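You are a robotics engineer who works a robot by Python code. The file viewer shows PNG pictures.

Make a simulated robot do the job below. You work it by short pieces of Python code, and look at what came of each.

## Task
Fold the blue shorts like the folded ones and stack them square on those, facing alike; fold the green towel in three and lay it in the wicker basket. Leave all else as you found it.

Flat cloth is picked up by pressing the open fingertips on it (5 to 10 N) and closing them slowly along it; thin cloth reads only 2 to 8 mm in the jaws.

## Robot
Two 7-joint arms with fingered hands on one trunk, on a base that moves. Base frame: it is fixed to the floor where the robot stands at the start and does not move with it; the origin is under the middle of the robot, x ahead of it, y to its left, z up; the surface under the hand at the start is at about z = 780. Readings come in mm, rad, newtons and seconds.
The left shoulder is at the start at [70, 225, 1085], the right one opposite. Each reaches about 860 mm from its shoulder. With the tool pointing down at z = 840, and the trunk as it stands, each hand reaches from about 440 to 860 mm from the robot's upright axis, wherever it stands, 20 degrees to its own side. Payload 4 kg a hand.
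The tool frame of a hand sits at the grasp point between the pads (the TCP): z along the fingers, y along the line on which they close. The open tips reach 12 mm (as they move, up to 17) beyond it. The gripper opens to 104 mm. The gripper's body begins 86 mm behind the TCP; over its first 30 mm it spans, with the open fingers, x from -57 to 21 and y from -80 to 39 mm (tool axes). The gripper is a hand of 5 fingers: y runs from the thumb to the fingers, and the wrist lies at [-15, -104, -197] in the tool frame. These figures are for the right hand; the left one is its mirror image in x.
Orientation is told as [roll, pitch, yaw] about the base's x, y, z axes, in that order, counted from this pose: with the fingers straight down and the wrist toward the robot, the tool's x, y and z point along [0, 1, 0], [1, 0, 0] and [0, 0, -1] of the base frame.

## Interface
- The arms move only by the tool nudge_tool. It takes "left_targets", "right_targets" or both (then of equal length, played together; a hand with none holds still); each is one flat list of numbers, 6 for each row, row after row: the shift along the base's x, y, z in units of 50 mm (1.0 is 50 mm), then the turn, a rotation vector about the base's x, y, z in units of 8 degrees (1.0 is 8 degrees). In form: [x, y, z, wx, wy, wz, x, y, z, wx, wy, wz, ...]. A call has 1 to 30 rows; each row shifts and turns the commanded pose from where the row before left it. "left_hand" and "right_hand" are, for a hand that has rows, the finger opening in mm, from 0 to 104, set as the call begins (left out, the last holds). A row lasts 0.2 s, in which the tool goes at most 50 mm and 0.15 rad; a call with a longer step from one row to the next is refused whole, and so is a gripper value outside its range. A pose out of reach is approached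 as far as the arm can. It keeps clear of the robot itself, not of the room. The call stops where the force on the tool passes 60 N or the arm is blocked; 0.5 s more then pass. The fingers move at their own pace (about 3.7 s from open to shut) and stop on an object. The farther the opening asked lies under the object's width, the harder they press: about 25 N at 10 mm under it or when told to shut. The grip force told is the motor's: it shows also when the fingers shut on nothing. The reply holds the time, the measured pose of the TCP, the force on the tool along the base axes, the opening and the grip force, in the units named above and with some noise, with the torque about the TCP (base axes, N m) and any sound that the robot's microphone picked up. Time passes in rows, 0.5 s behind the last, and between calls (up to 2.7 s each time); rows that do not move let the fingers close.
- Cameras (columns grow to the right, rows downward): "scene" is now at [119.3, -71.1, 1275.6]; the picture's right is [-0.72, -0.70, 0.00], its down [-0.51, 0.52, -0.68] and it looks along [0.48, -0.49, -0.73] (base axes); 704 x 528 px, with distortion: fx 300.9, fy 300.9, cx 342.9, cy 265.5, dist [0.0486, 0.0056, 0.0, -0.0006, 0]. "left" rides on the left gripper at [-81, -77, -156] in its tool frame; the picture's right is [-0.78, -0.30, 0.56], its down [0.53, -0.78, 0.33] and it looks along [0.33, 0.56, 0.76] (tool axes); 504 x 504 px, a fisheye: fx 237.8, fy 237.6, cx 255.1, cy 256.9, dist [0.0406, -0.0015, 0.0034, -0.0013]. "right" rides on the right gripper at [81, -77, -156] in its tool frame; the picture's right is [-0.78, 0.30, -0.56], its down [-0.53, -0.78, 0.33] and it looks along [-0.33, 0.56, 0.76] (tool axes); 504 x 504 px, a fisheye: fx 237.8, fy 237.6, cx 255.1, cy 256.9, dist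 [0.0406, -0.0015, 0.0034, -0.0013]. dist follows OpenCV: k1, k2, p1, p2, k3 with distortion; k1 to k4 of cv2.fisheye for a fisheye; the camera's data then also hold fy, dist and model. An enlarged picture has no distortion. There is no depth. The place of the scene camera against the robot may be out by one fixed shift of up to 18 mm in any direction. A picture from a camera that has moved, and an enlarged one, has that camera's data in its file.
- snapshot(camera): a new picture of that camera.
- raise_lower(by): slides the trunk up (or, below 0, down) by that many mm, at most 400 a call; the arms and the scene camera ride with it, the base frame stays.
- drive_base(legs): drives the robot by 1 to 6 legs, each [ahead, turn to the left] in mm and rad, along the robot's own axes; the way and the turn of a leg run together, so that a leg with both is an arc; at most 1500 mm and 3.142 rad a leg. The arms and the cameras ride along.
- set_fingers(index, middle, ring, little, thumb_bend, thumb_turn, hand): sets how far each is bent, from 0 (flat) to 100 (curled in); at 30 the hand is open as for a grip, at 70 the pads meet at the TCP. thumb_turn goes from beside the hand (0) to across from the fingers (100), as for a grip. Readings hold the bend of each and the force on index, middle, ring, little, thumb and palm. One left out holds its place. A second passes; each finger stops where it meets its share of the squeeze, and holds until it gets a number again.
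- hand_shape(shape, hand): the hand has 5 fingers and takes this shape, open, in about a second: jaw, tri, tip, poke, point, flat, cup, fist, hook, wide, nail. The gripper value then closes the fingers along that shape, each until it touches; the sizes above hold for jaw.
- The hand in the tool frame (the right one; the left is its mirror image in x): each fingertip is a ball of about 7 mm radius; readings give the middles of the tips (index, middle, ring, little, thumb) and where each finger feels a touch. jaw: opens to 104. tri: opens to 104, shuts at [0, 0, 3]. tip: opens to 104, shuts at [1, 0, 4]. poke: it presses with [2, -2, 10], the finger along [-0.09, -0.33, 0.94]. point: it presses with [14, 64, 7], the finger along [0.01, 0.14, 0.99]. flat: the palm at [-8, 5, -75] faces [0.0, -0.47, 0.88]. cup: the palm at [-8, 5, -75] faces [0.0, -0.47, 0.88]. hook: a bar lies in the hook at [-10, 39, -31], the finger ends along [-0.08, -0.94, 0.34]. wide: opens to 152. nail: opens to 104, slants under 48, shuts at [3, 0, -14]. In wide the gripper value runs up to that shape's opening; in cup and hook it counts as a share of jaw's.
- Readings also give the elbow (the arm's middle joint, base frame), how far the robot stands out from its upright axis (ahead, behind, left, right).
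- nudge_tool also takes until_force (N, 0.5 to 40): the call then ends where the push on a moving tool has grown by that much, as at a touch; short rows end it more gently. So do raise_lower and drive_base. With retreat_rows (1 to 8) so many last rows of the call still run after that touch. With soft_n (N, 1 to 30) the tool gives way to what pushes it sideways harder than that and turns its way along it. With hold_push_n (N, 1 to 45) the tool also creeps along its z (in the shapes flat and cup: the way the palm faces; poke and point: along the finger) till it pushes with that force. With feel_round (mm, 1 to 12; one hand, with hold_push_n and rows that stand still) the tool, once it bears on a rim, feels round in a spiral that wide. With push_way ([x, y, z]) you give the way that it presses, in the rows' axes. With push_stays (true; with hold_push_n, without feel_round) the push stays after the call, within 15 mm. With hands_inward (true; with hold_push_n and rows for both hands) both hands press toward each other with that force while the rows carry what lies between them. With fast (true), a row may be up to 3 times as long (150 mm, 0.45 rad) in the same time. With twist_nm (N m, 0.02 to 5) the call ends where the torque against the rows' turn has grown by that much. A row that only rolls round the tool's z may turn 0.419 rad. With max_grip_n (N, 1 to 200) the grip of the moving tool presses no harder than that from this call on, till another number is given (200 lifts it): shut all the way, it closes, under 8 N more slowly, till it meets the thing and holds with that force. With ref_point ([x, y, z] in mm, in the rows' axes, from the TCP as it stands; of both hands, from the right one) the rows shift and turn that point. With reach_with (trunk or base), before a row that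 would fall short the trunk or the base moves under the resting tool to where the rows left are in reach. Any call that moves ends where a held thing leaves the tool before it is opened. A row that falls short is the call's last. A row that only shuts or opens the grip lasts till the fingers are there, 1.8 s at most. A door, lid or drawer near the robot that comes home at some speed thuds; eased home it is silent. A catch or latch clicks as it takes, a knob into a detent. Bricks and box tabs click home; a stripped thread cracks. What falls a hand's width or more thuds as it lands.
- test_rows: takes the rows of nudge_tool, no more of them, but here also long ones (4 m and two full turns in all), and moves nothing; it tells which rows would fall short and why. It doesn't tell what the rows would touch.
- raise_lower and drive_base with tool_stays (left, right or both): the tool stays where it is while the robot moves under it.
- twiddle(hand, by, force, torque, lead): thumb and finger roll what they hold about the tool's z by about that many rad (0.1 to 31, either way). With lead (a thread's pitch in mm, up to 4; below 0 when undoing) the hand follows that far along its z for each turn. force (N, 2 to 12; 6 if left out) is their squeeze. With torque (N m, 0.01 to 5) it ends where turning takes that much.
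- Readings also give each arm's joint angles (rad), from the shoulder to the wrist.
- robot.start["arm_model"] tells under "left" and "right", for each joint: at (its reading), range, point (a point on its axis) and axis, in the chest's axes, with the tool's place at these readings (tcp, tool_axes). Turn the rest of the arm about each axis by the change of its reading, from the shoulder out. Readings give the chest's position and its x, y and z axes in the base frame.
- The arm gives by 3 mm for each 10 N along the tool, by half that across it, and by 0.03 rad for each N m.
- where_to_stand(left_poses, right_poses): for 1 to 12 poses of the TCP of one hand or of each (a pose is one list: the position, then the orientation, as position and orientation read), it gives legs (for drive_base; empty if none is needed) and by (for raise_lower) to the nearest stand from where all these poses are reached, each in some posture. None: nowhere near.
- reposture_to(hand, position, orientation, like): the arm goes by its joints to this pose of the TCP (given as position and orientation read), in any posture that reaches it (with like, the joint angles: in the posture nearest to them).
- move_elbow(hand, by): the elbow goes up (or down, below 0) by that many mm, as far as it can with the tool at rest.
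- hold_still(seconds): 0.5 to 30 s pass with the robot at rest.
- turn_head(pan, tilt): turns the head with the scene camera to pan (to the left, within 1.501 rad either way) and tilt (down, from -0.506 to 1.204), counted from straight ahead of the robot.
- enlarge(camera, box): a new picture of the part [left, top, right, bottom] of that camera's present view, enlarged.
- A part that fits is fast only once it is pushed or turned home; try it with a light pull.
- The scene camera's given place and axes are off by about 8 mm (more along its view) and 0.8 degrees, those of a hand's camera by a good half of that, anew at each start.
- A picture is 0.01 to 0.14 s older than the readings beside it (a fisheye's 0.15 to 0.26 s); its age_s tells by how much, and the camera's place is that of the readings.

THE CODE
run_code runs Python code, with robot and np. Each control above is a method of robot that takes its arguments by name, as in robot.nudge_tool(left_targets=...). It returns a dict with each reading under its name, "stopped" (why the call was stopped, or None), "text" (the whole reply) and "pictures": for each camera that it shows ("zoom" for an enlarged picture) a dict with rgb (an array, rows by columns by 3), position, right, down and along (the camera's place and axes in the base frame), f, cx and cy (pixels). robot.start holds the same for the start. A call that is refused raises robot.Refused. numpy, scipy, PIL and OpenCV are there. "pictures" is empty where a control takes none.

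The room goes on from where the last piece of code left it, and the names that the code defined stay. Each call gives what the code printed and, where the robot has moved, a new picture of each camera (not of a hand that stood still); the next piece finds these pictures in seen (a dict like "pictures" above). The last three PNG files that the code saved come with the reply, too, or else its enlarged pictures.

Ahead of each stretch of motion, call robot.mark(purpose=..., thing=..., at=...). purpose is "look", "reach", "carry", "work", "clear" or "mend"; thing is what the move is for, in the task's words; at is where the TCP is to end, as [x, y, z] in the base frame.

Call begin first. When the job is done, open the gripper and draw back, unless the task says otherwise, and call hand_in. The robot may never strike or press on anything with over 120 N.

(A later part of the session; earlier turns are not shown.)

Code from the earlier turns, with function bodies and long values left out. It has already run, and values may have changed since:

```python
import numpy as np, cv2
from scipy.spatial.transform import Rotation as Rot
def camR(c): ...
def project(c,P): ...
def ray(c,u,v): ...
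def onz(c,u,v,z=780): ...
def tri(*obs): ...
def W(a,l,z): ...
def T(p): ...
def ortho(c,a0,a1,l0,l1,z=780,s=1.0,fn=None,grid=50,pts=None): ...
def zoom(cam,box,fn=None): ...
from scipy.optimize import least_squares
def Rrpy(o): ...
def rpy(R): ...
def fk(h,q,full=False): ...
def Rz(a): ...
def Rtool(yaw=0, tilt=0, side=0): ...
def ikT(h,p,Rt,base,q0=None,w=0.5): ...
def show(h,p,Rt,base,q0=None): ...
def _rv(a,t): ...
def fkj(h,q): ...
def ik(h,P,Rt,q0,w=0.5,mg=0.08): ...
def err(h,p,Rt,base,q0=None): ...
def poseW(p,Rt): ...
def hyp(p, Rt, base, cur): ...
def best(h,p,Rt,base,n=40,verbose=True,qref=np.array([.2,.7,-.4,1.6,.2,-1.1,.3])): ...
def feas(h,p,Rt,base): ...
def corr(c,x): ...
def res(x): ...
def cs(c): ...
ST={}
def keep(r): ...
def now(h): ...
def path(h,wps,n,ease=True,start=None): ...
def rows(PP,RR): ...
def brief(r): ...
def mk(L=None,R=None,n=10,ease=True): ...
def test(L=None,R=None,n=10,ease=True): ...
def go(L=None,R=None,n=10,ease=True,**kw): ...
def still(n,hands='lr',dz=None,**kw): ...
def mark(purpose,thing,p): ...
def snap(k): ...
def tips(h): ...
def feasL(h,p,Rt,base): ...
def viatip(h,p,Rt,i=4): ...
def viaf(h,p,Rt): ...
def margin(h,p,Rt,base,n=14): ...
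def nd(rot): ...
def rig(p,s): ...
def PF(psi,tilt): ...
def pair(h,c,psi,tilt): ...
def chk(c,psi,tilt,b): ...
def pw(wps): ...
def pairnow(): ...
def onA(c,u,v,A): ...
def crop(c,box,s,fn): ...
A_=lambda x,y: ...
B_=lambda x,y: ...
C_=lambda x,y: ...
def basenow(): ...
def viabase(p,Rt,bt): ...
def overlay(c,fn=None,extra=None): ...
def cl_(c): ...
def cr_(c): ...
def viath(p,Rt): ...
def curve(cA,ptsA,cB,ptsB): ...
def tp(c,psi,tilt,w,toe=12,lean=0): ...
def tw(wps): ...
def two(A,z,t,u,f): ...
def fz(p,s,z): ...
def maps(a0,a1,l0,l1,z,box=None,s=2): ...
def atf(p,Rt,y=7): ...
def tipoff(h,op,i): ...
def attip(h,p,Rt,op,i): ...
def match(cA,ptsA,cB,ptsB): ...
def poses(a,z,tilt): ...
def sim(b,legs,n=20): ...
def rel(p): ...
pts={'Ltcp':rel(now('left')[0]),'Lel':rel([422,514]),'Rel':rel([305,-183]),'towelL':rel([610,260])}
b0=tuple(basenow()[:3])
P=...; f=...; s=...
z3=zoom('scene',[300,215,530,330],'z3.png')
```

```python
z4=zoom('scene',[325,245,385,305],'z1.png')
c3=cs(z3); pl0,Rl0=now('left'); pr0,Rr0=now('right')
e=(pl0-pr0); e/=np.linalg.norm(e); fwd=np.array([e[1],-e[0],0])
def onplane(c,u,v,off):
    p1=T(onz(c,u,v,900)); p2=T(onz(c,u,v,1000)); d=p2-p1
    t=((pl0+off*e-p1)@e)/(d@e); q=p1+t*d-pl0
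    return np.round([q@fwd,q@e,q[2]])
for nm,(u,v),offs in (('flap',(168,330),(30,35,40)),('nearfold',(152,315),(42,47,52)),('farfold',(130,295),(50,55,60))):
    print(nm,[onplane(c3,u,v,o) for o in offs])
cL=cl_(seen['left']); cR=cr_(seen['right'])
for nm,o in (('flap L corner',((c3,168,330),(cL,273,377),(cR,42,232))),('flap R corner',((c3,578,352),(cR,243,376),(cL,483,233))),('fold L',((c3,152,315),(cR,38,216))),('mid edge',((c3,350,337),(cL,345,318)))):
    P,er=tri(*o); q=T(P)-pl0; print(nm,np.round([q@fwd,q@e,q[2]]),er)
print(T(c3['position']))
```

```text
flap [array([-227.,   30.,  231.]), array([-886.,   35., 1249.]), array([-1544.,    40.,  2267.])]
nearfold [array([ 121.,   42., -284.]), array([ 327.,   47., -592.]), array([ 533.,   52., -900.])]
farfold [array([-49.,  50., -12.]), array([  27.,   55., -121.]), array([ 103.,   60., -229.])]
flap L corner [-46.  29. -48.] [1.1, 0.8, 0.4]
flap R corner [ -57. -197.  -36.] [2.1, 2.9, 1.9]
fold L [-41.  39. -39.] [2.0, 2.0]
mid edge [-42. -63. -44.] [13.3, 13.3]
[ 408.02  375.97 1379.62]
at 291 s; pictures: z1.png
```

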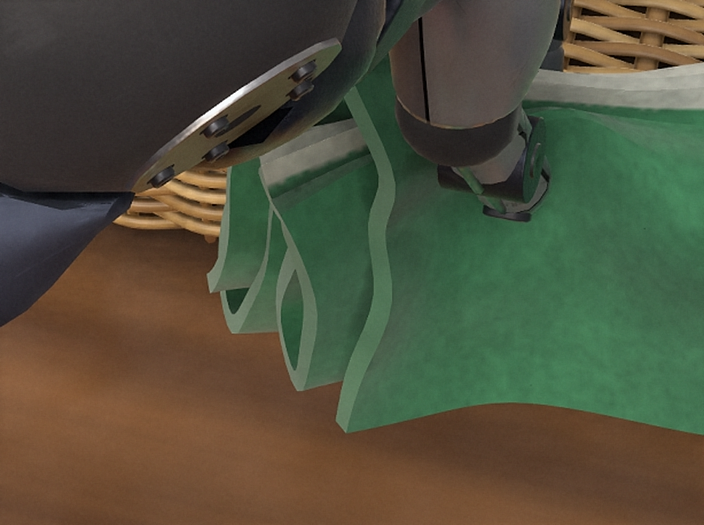

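```python
cN=(pl0+pr0)/2; psiN=np.degrees(np.arctan2(-(pl0-pr0)[0],(pl0-pr0)[1])); wN=np.linalg.norm(pl0-pr0)
a_,b_=tp(cN,psiN,6,wN,7,9); print(np.round(a_[0]-pl0,1),np.round(b_[0]-pr0,1),np.degrees(Rot.from_matrix(a_[1]@Rl0.T).magnitude()),np.degrees(Rot.from_matrix(b_[1]@Rr0.T).magnitude()),psiN,wN)
w=wN
WP1=[((880,450,982),3,10,w,7,9,.42),((1000,497,950),-2,15,w,7,9,.75),((1052,499,885),-2.5,18,w,7,9,1)]
WP2=[((1050,499,866),-2.5,17,w,7,9,.2),((1022,499,850),-2.5,9,w,7,9,.48),((998,499,832),-2.5,0,w,7,9,.75),((988,499,817),-2.5,-3,w,7,9,1)]
Lw,Rw=tw([(*x[:6],x[6]*.62) for x in WP1]+[(*x[:6],.62+x[6]*.38) for x in WP2])
print(robot.test_rows(**mk(Lw,Rw,30))['text'])
bs=basenow()
for x in (WP1[-1],WP2[0],WP2[-1]):
    a_,b_=tp(*x[:6]); best('left',a_[0],a_[1],bs,n=8); best('right',b_[0],b_[1],bs,n=8)
```

```text
[0. 0. 0.] [0. 0. 0.] 0.7049828099489088 1.0646818835094507 11.62501634890178 168.7459629146724
every row is in reach
left fingertips at the last pose, as now bent (base frame): [[1088.0, -389.0, 812.0], [1100.0, -378.0, 811.0], [1114.0, -368.0, 814.0], [1128.0, -358.0, 822.0], [1076.0, -367.0, 816.0]]
right fingertips at the last pose, as now bent (base frame): [[961.0, -480.0, 812.0], [950.0, -489.0, 809.0], [936.0, -499.0, 814.0], [925.0, -512.0, 822.0], [945.0, -464.0, 815.0]]
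left [1055.68  583.29  885.  ] (np.float64(261.483516869723), np.float64(340.18675812771033), np.float64(5.537207728455136), np.float64(1200.6)) [ 1.06  0.17 -0.48  0.58  0.92 -0.66 -0.34] elbow [ 596.  647. 1055.] n 7
right [1048.32  414.71  885.  ] (np.float64(261.483516869723), np.float64(340.18675812771033), np.float64(5.537207728455136), np.float64(1200.6)) [ 1.01 -0.07 -0.72  0.74  0.09 -0.74  0.77] elbow [ 634.  187. 1038.] n 8
left [1053.68  583.29  866.  ] (np.float64(261.483516869723), np.float64(340.18675812771033), np.float64(5.537207728455136), np.float64(1200.6)) [ 1.05  0.11 -0.27  0.5   0.8  -0.67 -0.46] elbow [ 599.  629. 1053.] n 7
right [1046.32  414.71  866.  ] (np.float64(261.483516869723), np.float64(340.18675812771033), np.float64(5.537207728455136), np.float64(1200.6)) [ 1.01 -0.08 -0.75  0.68  0.1  -0.7   0.79] elbow [ 633.  189. 1038.] n 8
left [991.68 583.29 817.  ] (np.float64(261.483516869723), np.float64(340.18675812771033), np.float64(5.537207728455136), np.float64(1200.6)) [ 1.05  0.13 -0.42  0.51  0.7  -0.95 -0.21] elbow [ 598.  633. 1052.] n 7
right [984.32 414.71 817.  ] (np.float64(261.483516869723), np.float64(340.18675812771033), np.float64(5.537207728455136), np.float64(1200.6)) [ 1.01 -0.1  -0.74  0.64  0.36 -0.97  0.65] elbow [ 632.  196. 1040.] n 8
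at 291 s; pictures: scene
```

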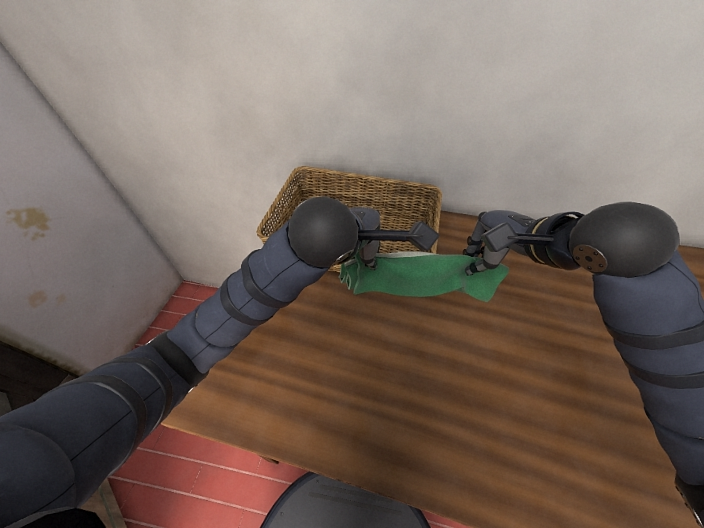

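```python
WP1=[((880,450,984),3,10,w,7,9,.42),((1000,497,955),-2,15,w,7,9,.75),((1053,499,895),-2.5,18,w,7,9,1)]
Lw,Rw=tw(WP1)
mark('carry','green towel',(990,583,817))
r=go(L=Lw,R=Rw,n=17)
z3=zoom('scene',[260,130,470,288],'z3.png')
```

```text
t 295.3 stopped None chest [ 261.  340. 1200.]
 left p [1056.5  583.6  895.2] o [ -9. -18. -10.] F [ 1.1 -0.9 -0.8] w 5.5 g 15.7 ff [0.0, 0.0, 0.0, 0.0, 0.0, 0.1] elbow [ 597.  647. 1057.]
 right p [1048.7  414.6  895.1] o [  9. -18.   5.] F [0.3 0.9 3.4] w 0.0 g 16.1 ff [0.1, 0.0, 0.0, 0.0, 0.0, 0.0] elbow [ 641.  176. 1048.]
left joints allow a turn about the tool's z of: [0.175, -1.222] right joints allow a turn about the tool's z of: [0.698, -0.524]
at 296 s; pictures: scene, right, left, z3.png
```

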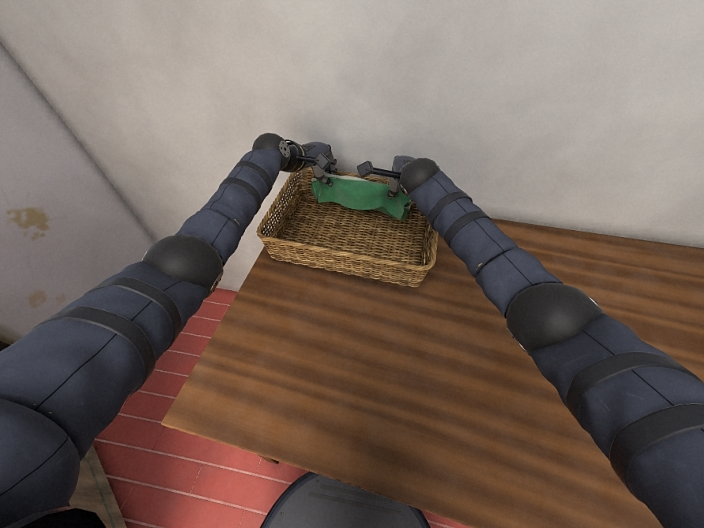

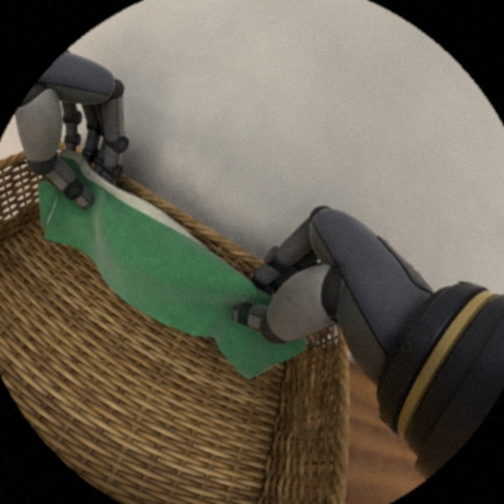

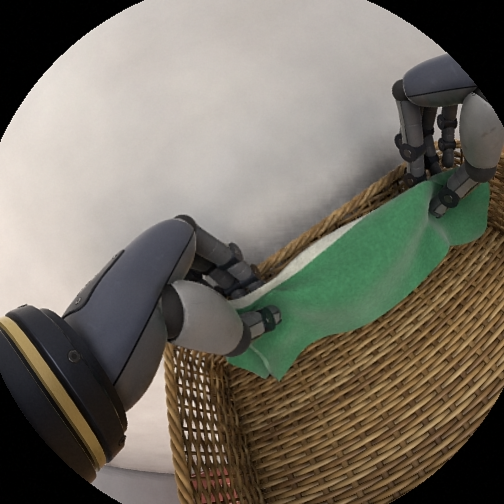

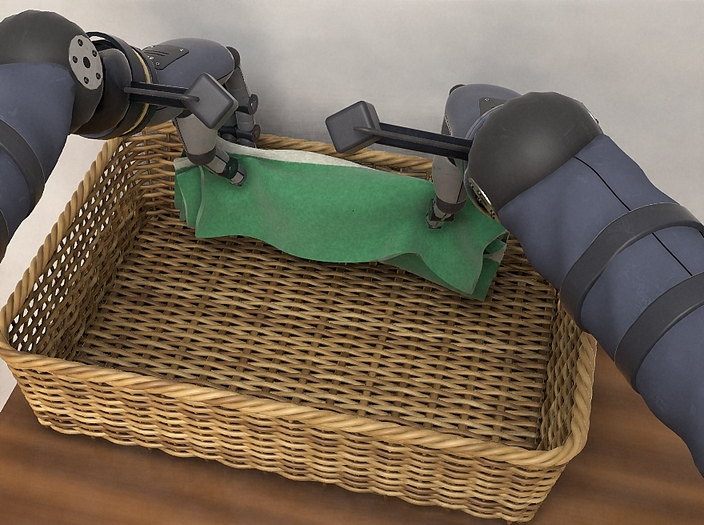

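```python
c3=cs(z3)
def onL(c,u,v,l):
    p1=T(onz(c,u,v,800)); p2=T(onz(c,u,v,900)); d=p2-p1; return np.round(p1+d*(l-p1[1])/d[1])
print([np.round(T(onz(c3,484,300,z))) for z in (790,800,810,820)])
print([np.round(T(onz(c3,186,226,z))) for z in (800,815,830,845)])
z4=zoom('scene',[370,180,430,235],'z1.png')
```

```text
[array([1056.,  369.,  790.]), array([1045.,  370.,  800.]), array([1034.,  370.,  810.]), array([1023.,  370.,  820.])]
[array([1075.,  638.,  800.]), array([1058.,  631.,  815.]), array([1041.,  625.,  830.]), array([1023.,  618.,  845.])]
at 296 s; pictures: z1.png
```

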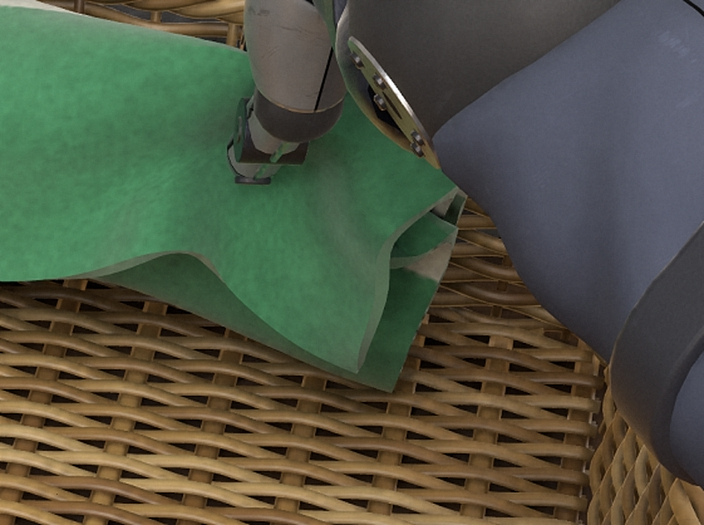

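```python
Lp_=[(1064,583,877,20,-2),(1051,583,862,16,-2),(1022,582.5,846,8,-3),(998,582,829,0,-4.5),(987,582,817,-3,-5)]
Rp_=[(1062,415,895,20,-2),(1049,415,882,16,-2),(1015,415,858,8,-3),(984,415,833,0,-4.5),(971,415,817,-3,-5)]
us=[.2,.36,.6,.83,1]
Lw=[(p[:3],Rtool(-7+p[4],p[3],-9),u) for p,u in zip(Lp_,us)]
Rw=[(p[:3],Rtool(7+p[4],p[3],9),u) for p,u in zip(Rp_,us)]
tx=robot.test_rows(**mk(Lw,Rw,18))['text']; print(tx.split('\n')[0])
if tx.startswith('every row'):
    r=go(L=Lw,R=Rw,n=18)
    print(tips('left'),tips('right'))
    z3=zoom('scene',[260,130,470,288],'z3.png')
    maps(820,1130,290,710,800,box=[260,150,450,292])
```

```text
every row is in reach
t 299.9 stopped None chest [ 260.  339. 1200.]
 left p [988.1 581.  820.9] o [ -9.   3. -12.] F [ 4.7 -0.3  7. ] w 4.8 g 16.2 ff [0.0, 0.0, 0.0, 0.0, 0.0, 0.0] elbow [ 596.  642. 1053.]
 right p [971.2 415.4 819.2] o [9. 3. 2.] F [0.1 0.9 4.5] w 0.0 g 15.9 ff [0.1, 0.0, 0.0, 0.0, 0.0, 0.0] elbow [ 636.  172. 1038.]
left joints allow a turn about the tool's z of: [0.175, -1.047] right joints allow a turn about the tool's z of: [0.524, -0.873]
[[ 998.36  573.95  816.95]
 [ 997.75  589.07  814.53]
 [ 999.79  605.26  817.62]
 [1003.58  622.34  825.92]
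 [ 974.33  576.85  819.43]] [[973.9  420.91 815.08]
 [974.87 405.6  812.14]
 [973.33 388.46 816.35]
 [975.03 371.96 823.93]
 [952.72 418.21 816.56]]
at 300 s; pictures: scene, right, left, z3.png, t.png, c.png
```

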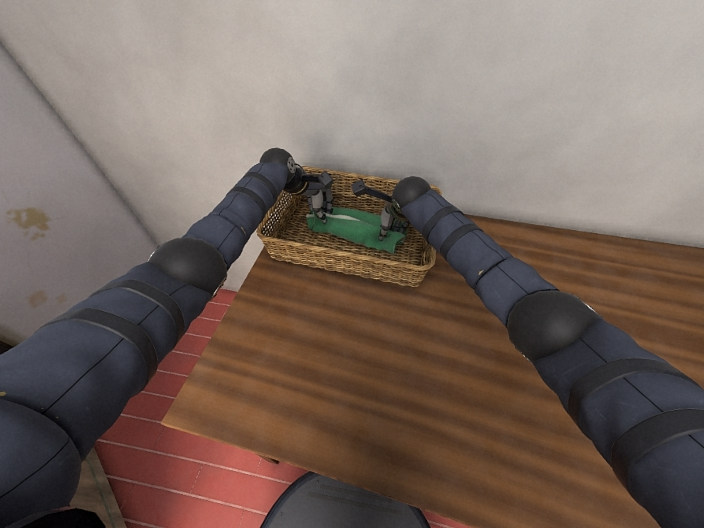

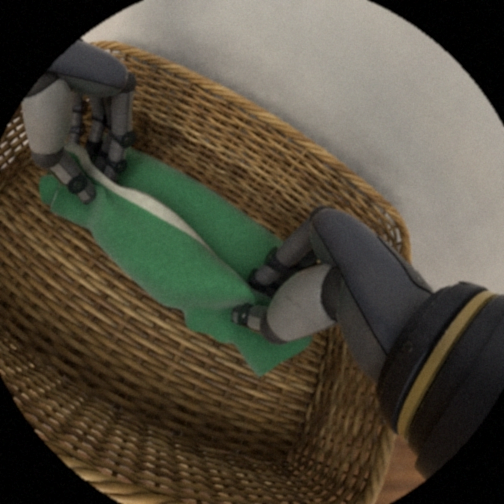

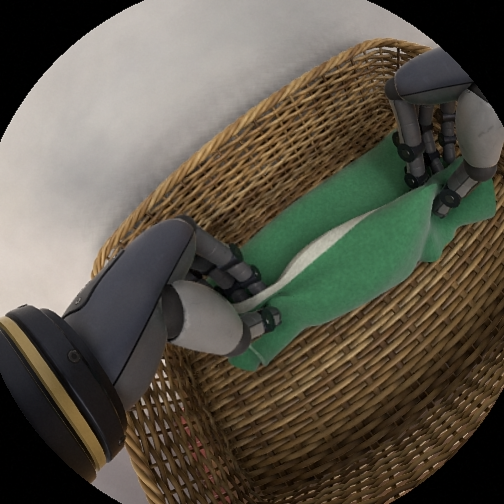

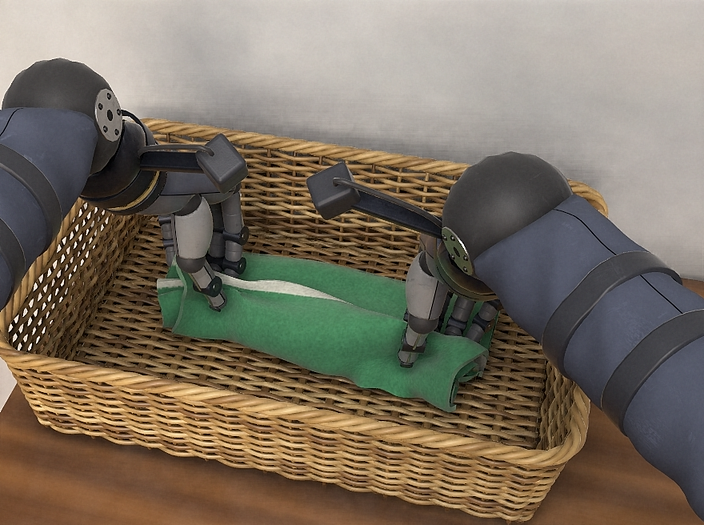

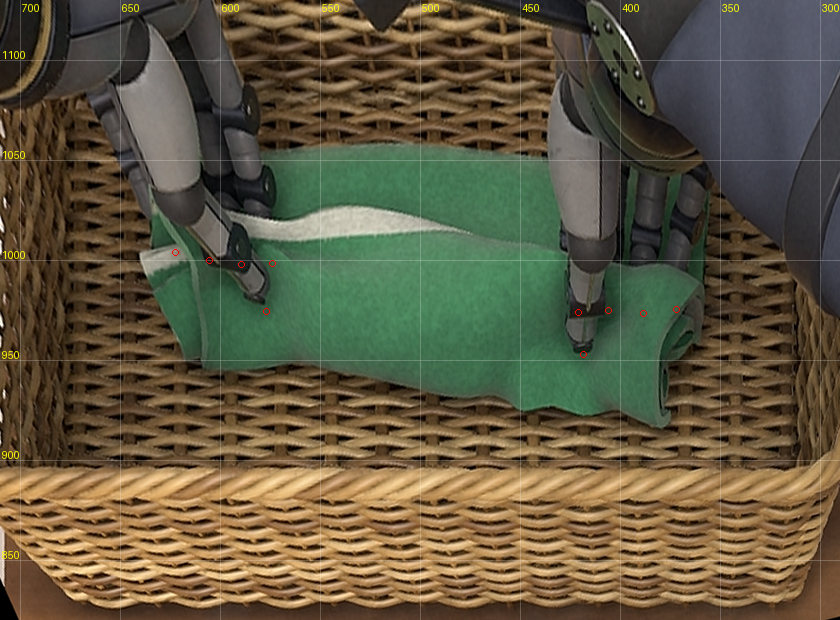

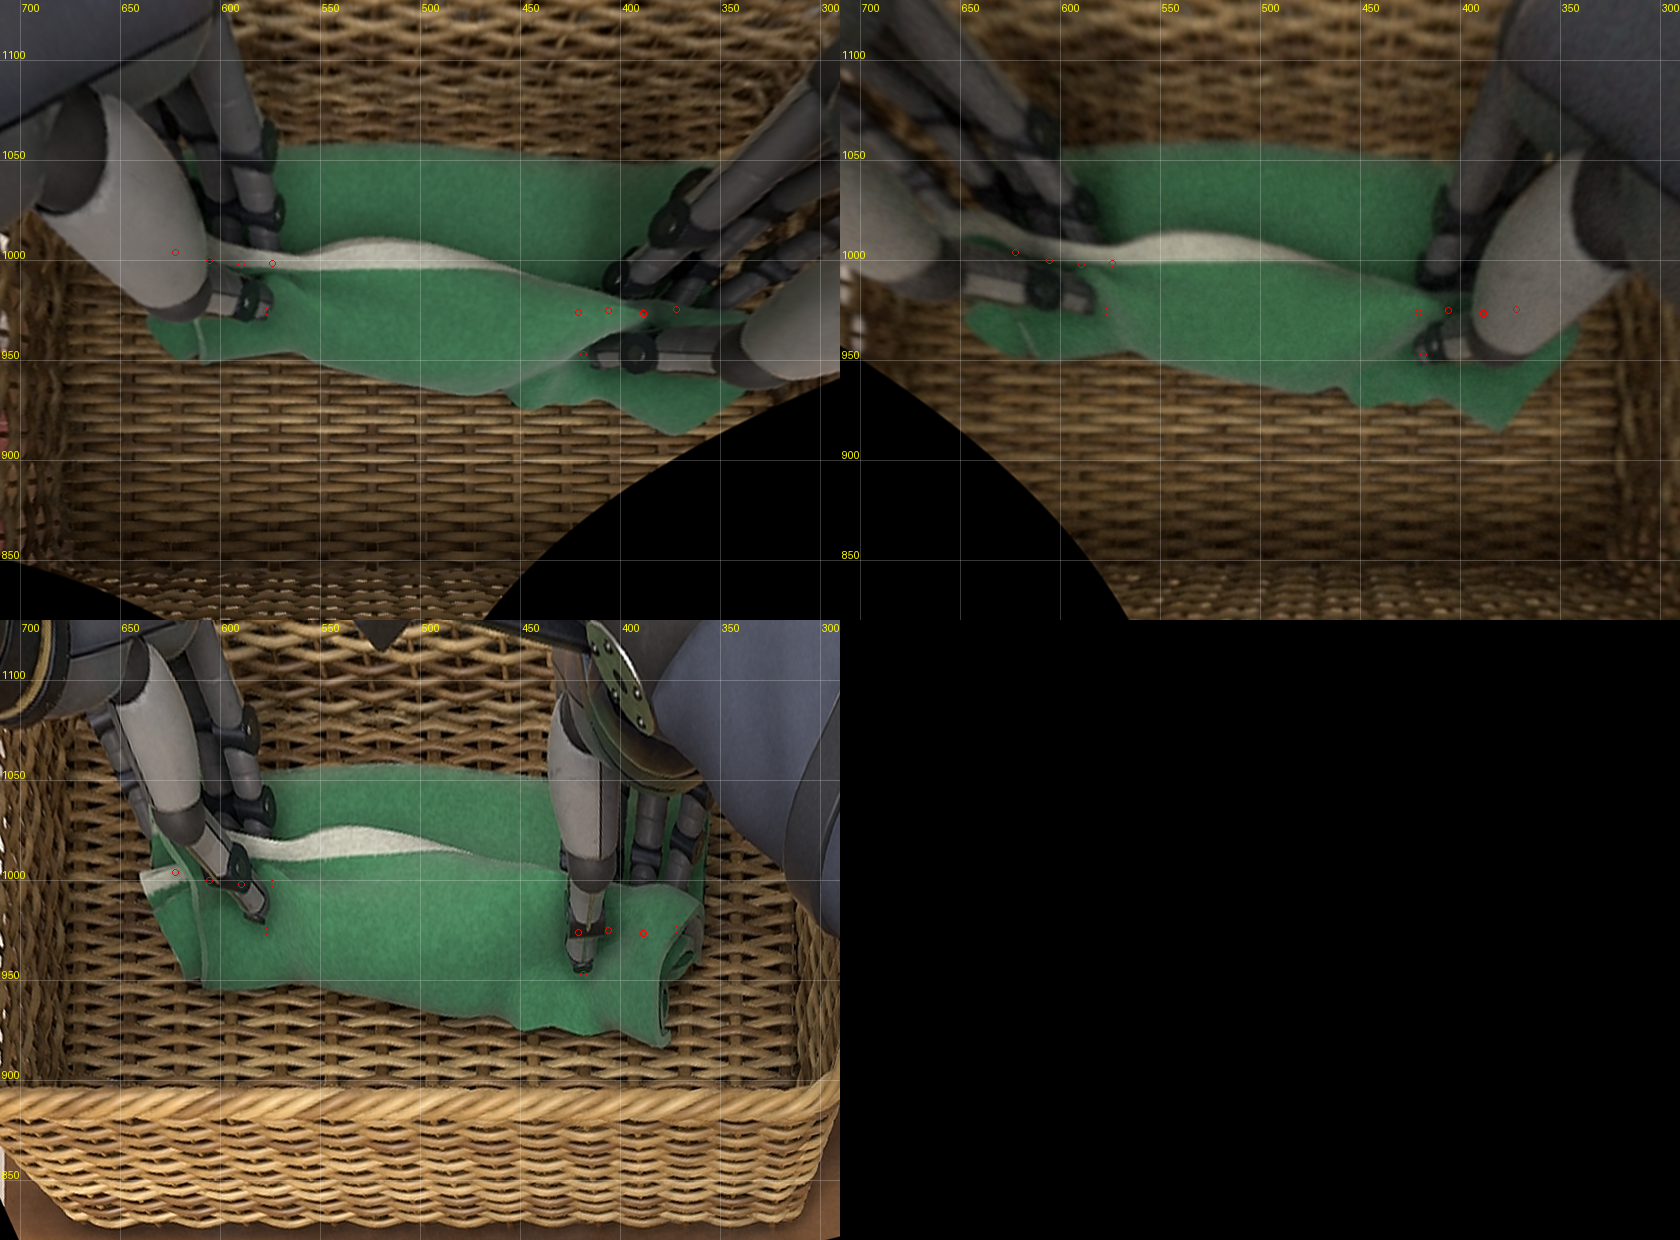

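```python
Lw=[((1001,582,851),Rtool(-12,-7,-9),1)]
Rw=[((984,415,851),Rtool(2,-8,9),1)]
tx=robot.test_rows(**mk(Lw,Rw,6))['text']; print(tx.split('\n')[0])
if tx.startswith('every row'):
    mark('mend','green towel',(1001,582,851))
    r=go(L=Lw,R=Rw,n=6)
    z3=zoom('scene',[280,160,440,280],'z3.png')
    maps(820,1130,290,710,800,box=[260,150,450,292])
```

```text
left hand would fall short: row 6 (row 6: joint 4 at its end (1 is at the shoulder); short by 5.0 mm and 0.017 rad; the last pose is in reach with the trunk moved by -50.0 mm; with reach_with the robot looks for a place from which the rows are in reach)
at 300 s; pictures: scene
```

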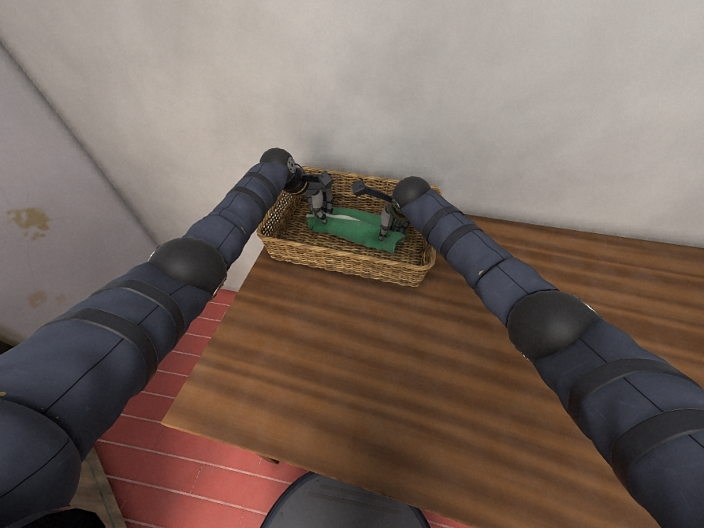

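```python
for a,tl,a2,tl2 in ((992,-5,1008,0),(990,-4,1010,2),(988,-6,1004,-1)):
    Lw=[((a,582,852),Rtool(-12,tl,-9),.5),((a2,582,819),Rtool(-12,tl2,-9),1)]
    Rw=[((a-12,415,852),Rtool(2,tl-2,9),.5),((a2-14,415,818),Rtool(2,tl2-2,9),1)]
    print(a,tl,a2,tl2,robot.test_rows(**mk(Lw,Rw,14))['text'].split('\n')[0][:150])
```

```text
992 -5 1008 0 every row is in reach
990 -4 1010 2 every row is in reach
988 -6 1004 -1 every row is in reach
at 300 s; pictures: scene
```

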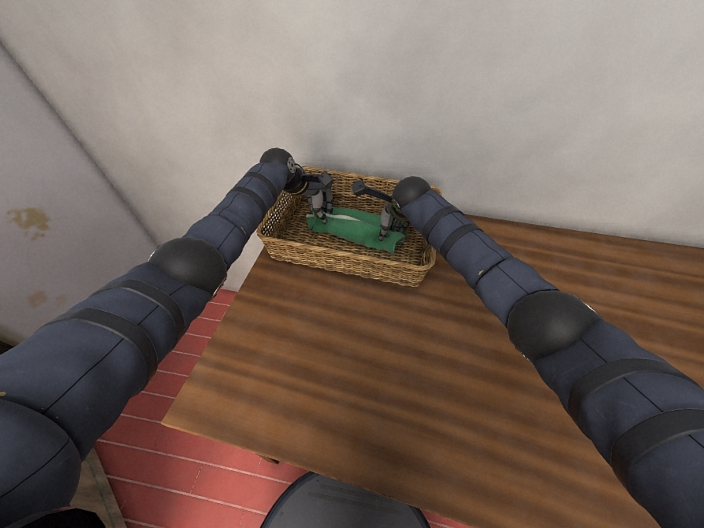

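```python
Lw=[((991,582,853),Rtool(-12,-5,-9),1)]
Rw=[((978,415,853),Rtool(2,-7,9),1)]
mark('mend','green towel',(991,582,853))
r=go(L=Lw,R=Rw,n=5)
z3=zoom('scene',[280,160,440,280],'z3.png')
maps(820,1130,290,710,800,box=[260,150,450,292])
```

```text
t 301.4 stopped None chest [ 261.  340. 1202.]
 left p [989.6 583.  849.2] o [ -9.   5. -12.] F [ 0.5 -1.3  1.2] w 4.1 g 16.1 ff [0.0, 0.0, 0.1, 0.0, 0.0, 0.0] elbow [ 605.  642. 1071.]
 right p [977.7 414.9 850.8] o [9. 7. 2.] F [-1.8  0.4 -0.5] w 0.0 g 16.2 ff [0.0, 0.0, 0.0, 0.0, 0.0, 0.1] elbow [ 652.  180. 1074.]
left joints allow a turn about the tool's z of: [0.175, -1.047] right joints allow a turn about the tool's z of: [0.349, -0.698]
at 301 s; pictures: scene, right, left, z3.png, t.png, c.png
```

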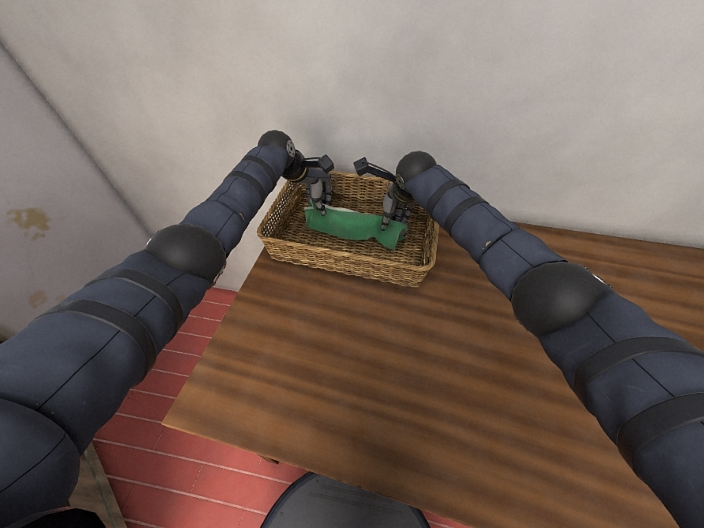

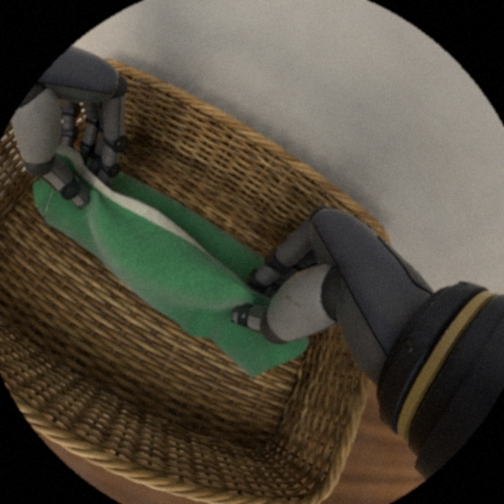

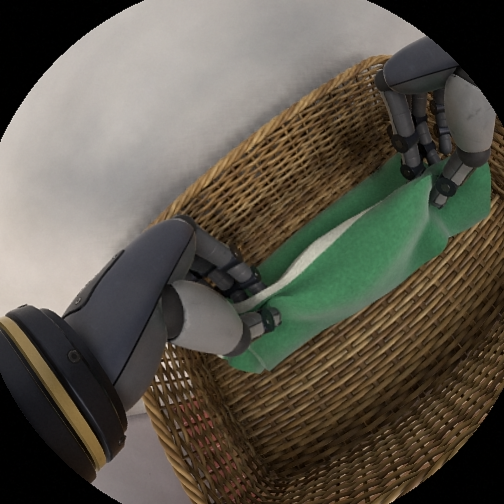

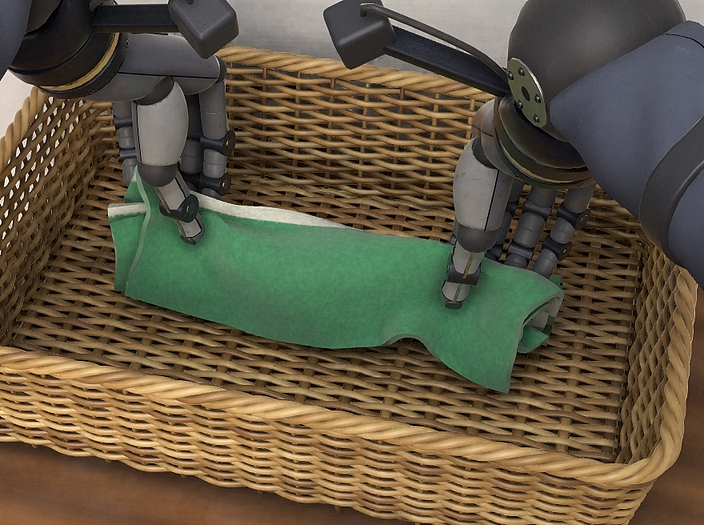

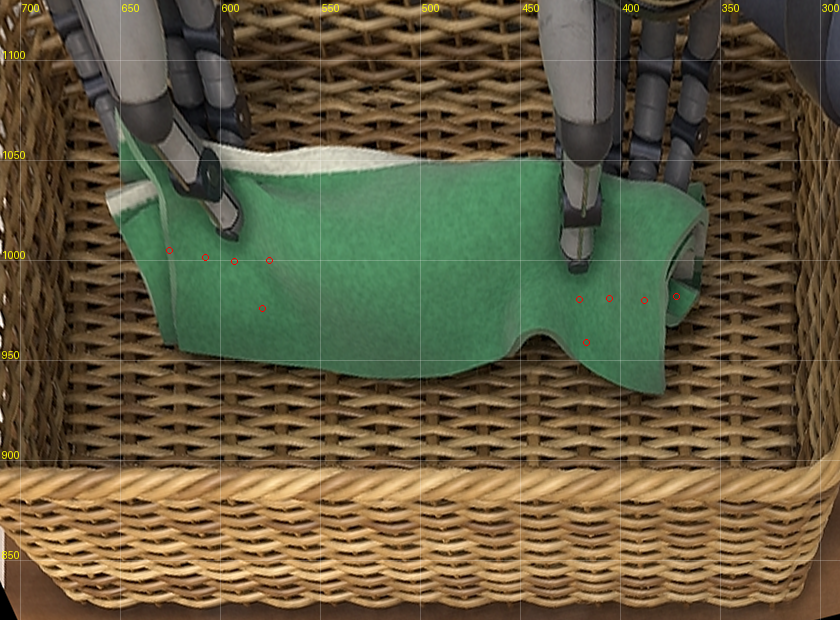

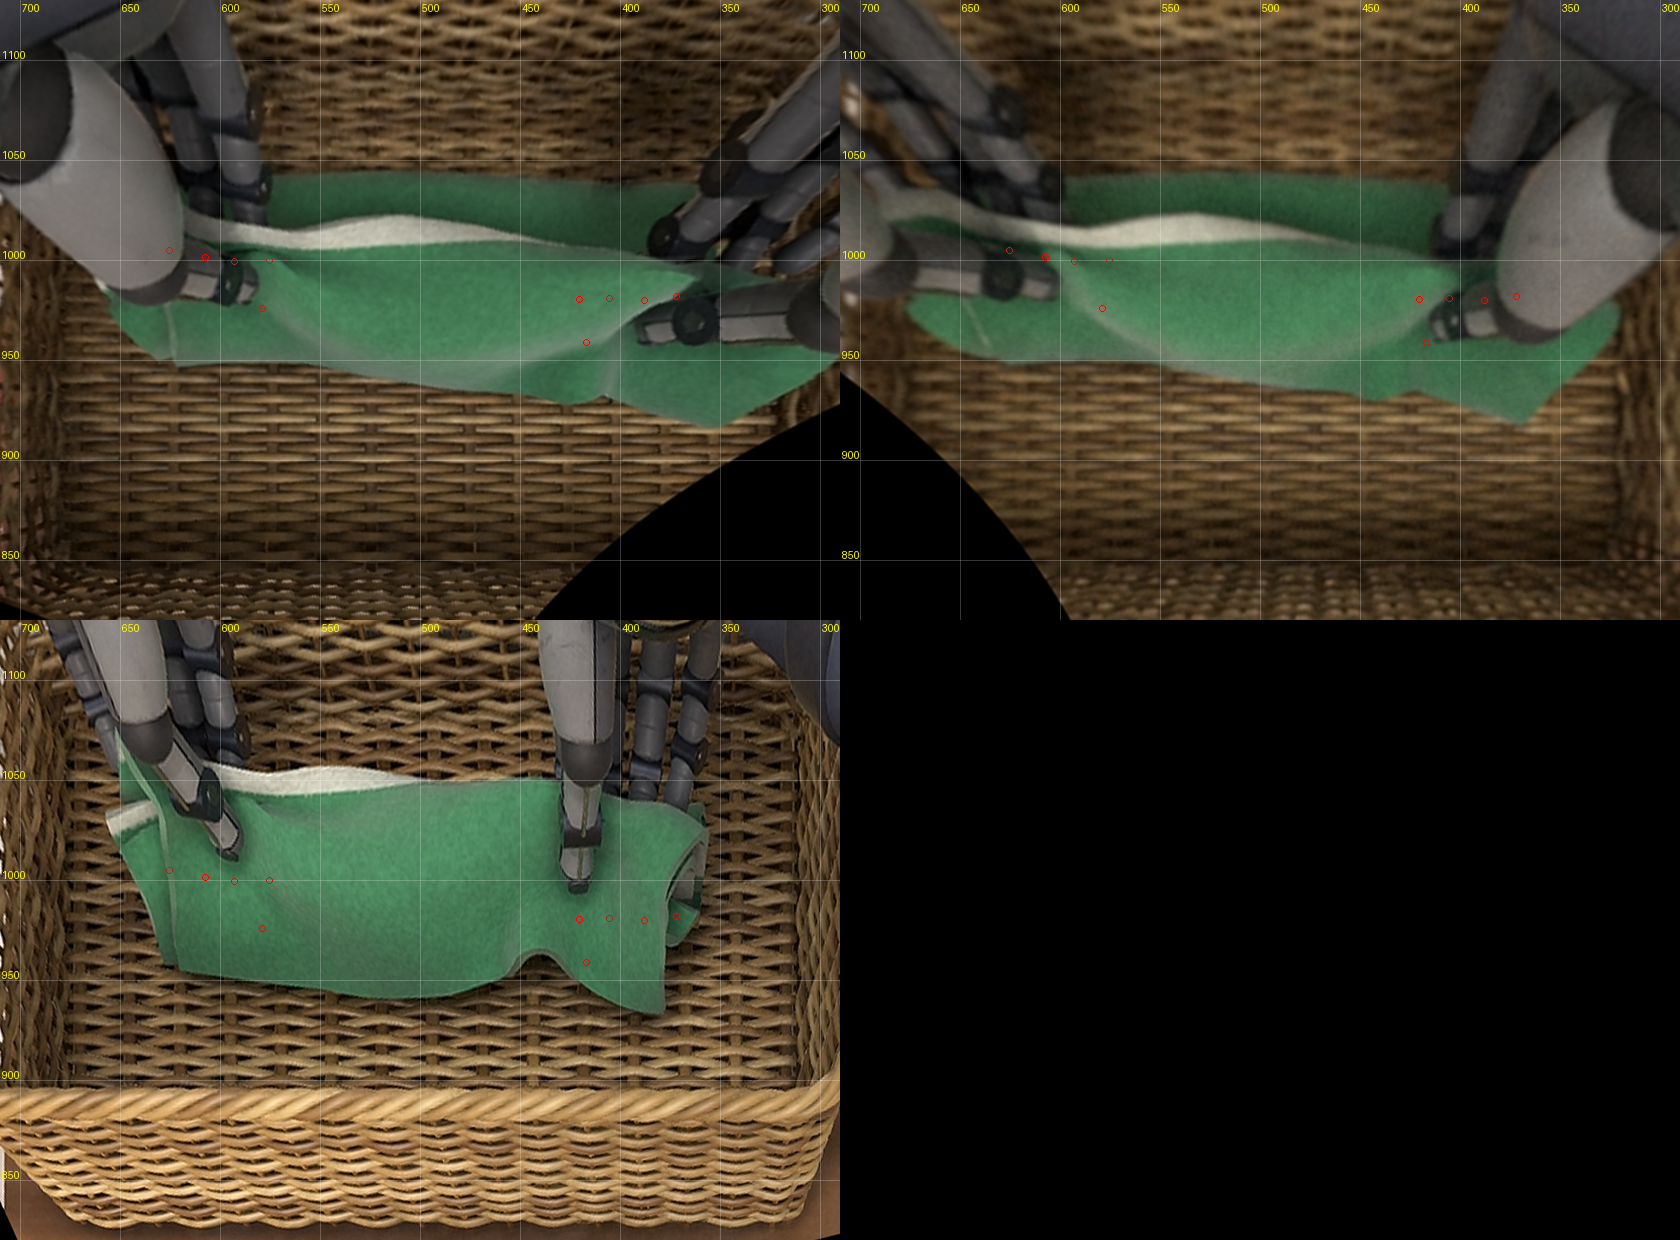

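```python
Lw=[((992,582,839),Rtool(-12,-4,-9),.3),((1009,582,833),Rtool(-12,2,-9),.66),((1018,582,821),Rtool(-12,4,-9),1)]
Rw=[((978,415,835),Rtool(2,-6,9),.3),((994,415,829),Rtool(2,-2,9),.66),((1002,415,819),Rtool(2,0,9),1)]
tx=robot.test_rows(**mk(Lw,Rw,11))['text']; print(tx.split('\n')[0])
if tx.startswith('every row'):
    mark('carry','green towel',(1018,582,821))
    r=go(L=Lw,R=Rw,n=11)
    print(tips('left'),tips('right'))
    z3=zoom('scene',[280,160,440,280],'z3.png')
    maps(820,1130,290,710,800,box=[260,150,450,292])
```

```text
every row is in reach
t 304.0 stopped None chest [ 260.  340. 1201.]
 left p [1018.   581.1  824.9] o [ -9.  -4. -12.] F [-1.7 -0.8  4.6] w 3.9 g 15.9 ff [0.0, 0.0, 0.0, 0.0, 0.1, 0.0] elbow [ 613.  622. 1082.]
 right p [1001.1  414.9  820.9] o [9. 0. 2.] F [-1.6  0.9  1.4] w 0.0 g 16.8 ff [0.0, 0.1, 0.0, 0.1, 0.0, 0.1] elbow [ 654.  188. 1083.]
left joints allow a turn about the tool's z of: [0.0, 0.0] right joints allow a turn about the tool's z of: [0.349, -0.349]
[[1028.51  571.21  822.  ]
 [1028.59  590.67  819.91]
 [1030.07  605.26  822.36]
 [1032.06  623.79  830.65]
 [1004.56  576.16  821.99]] [[1004.04  420.43  816.9 ]
 [1005.56  405.32  812.85]
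 [1003.48  387.98  818.19]
 [1004.87  371.49  825.87]
 [ 983.15  416.86  816.99]]
at 304 s; pictures: scene, right, left, z3.png, t.png, c.png
```

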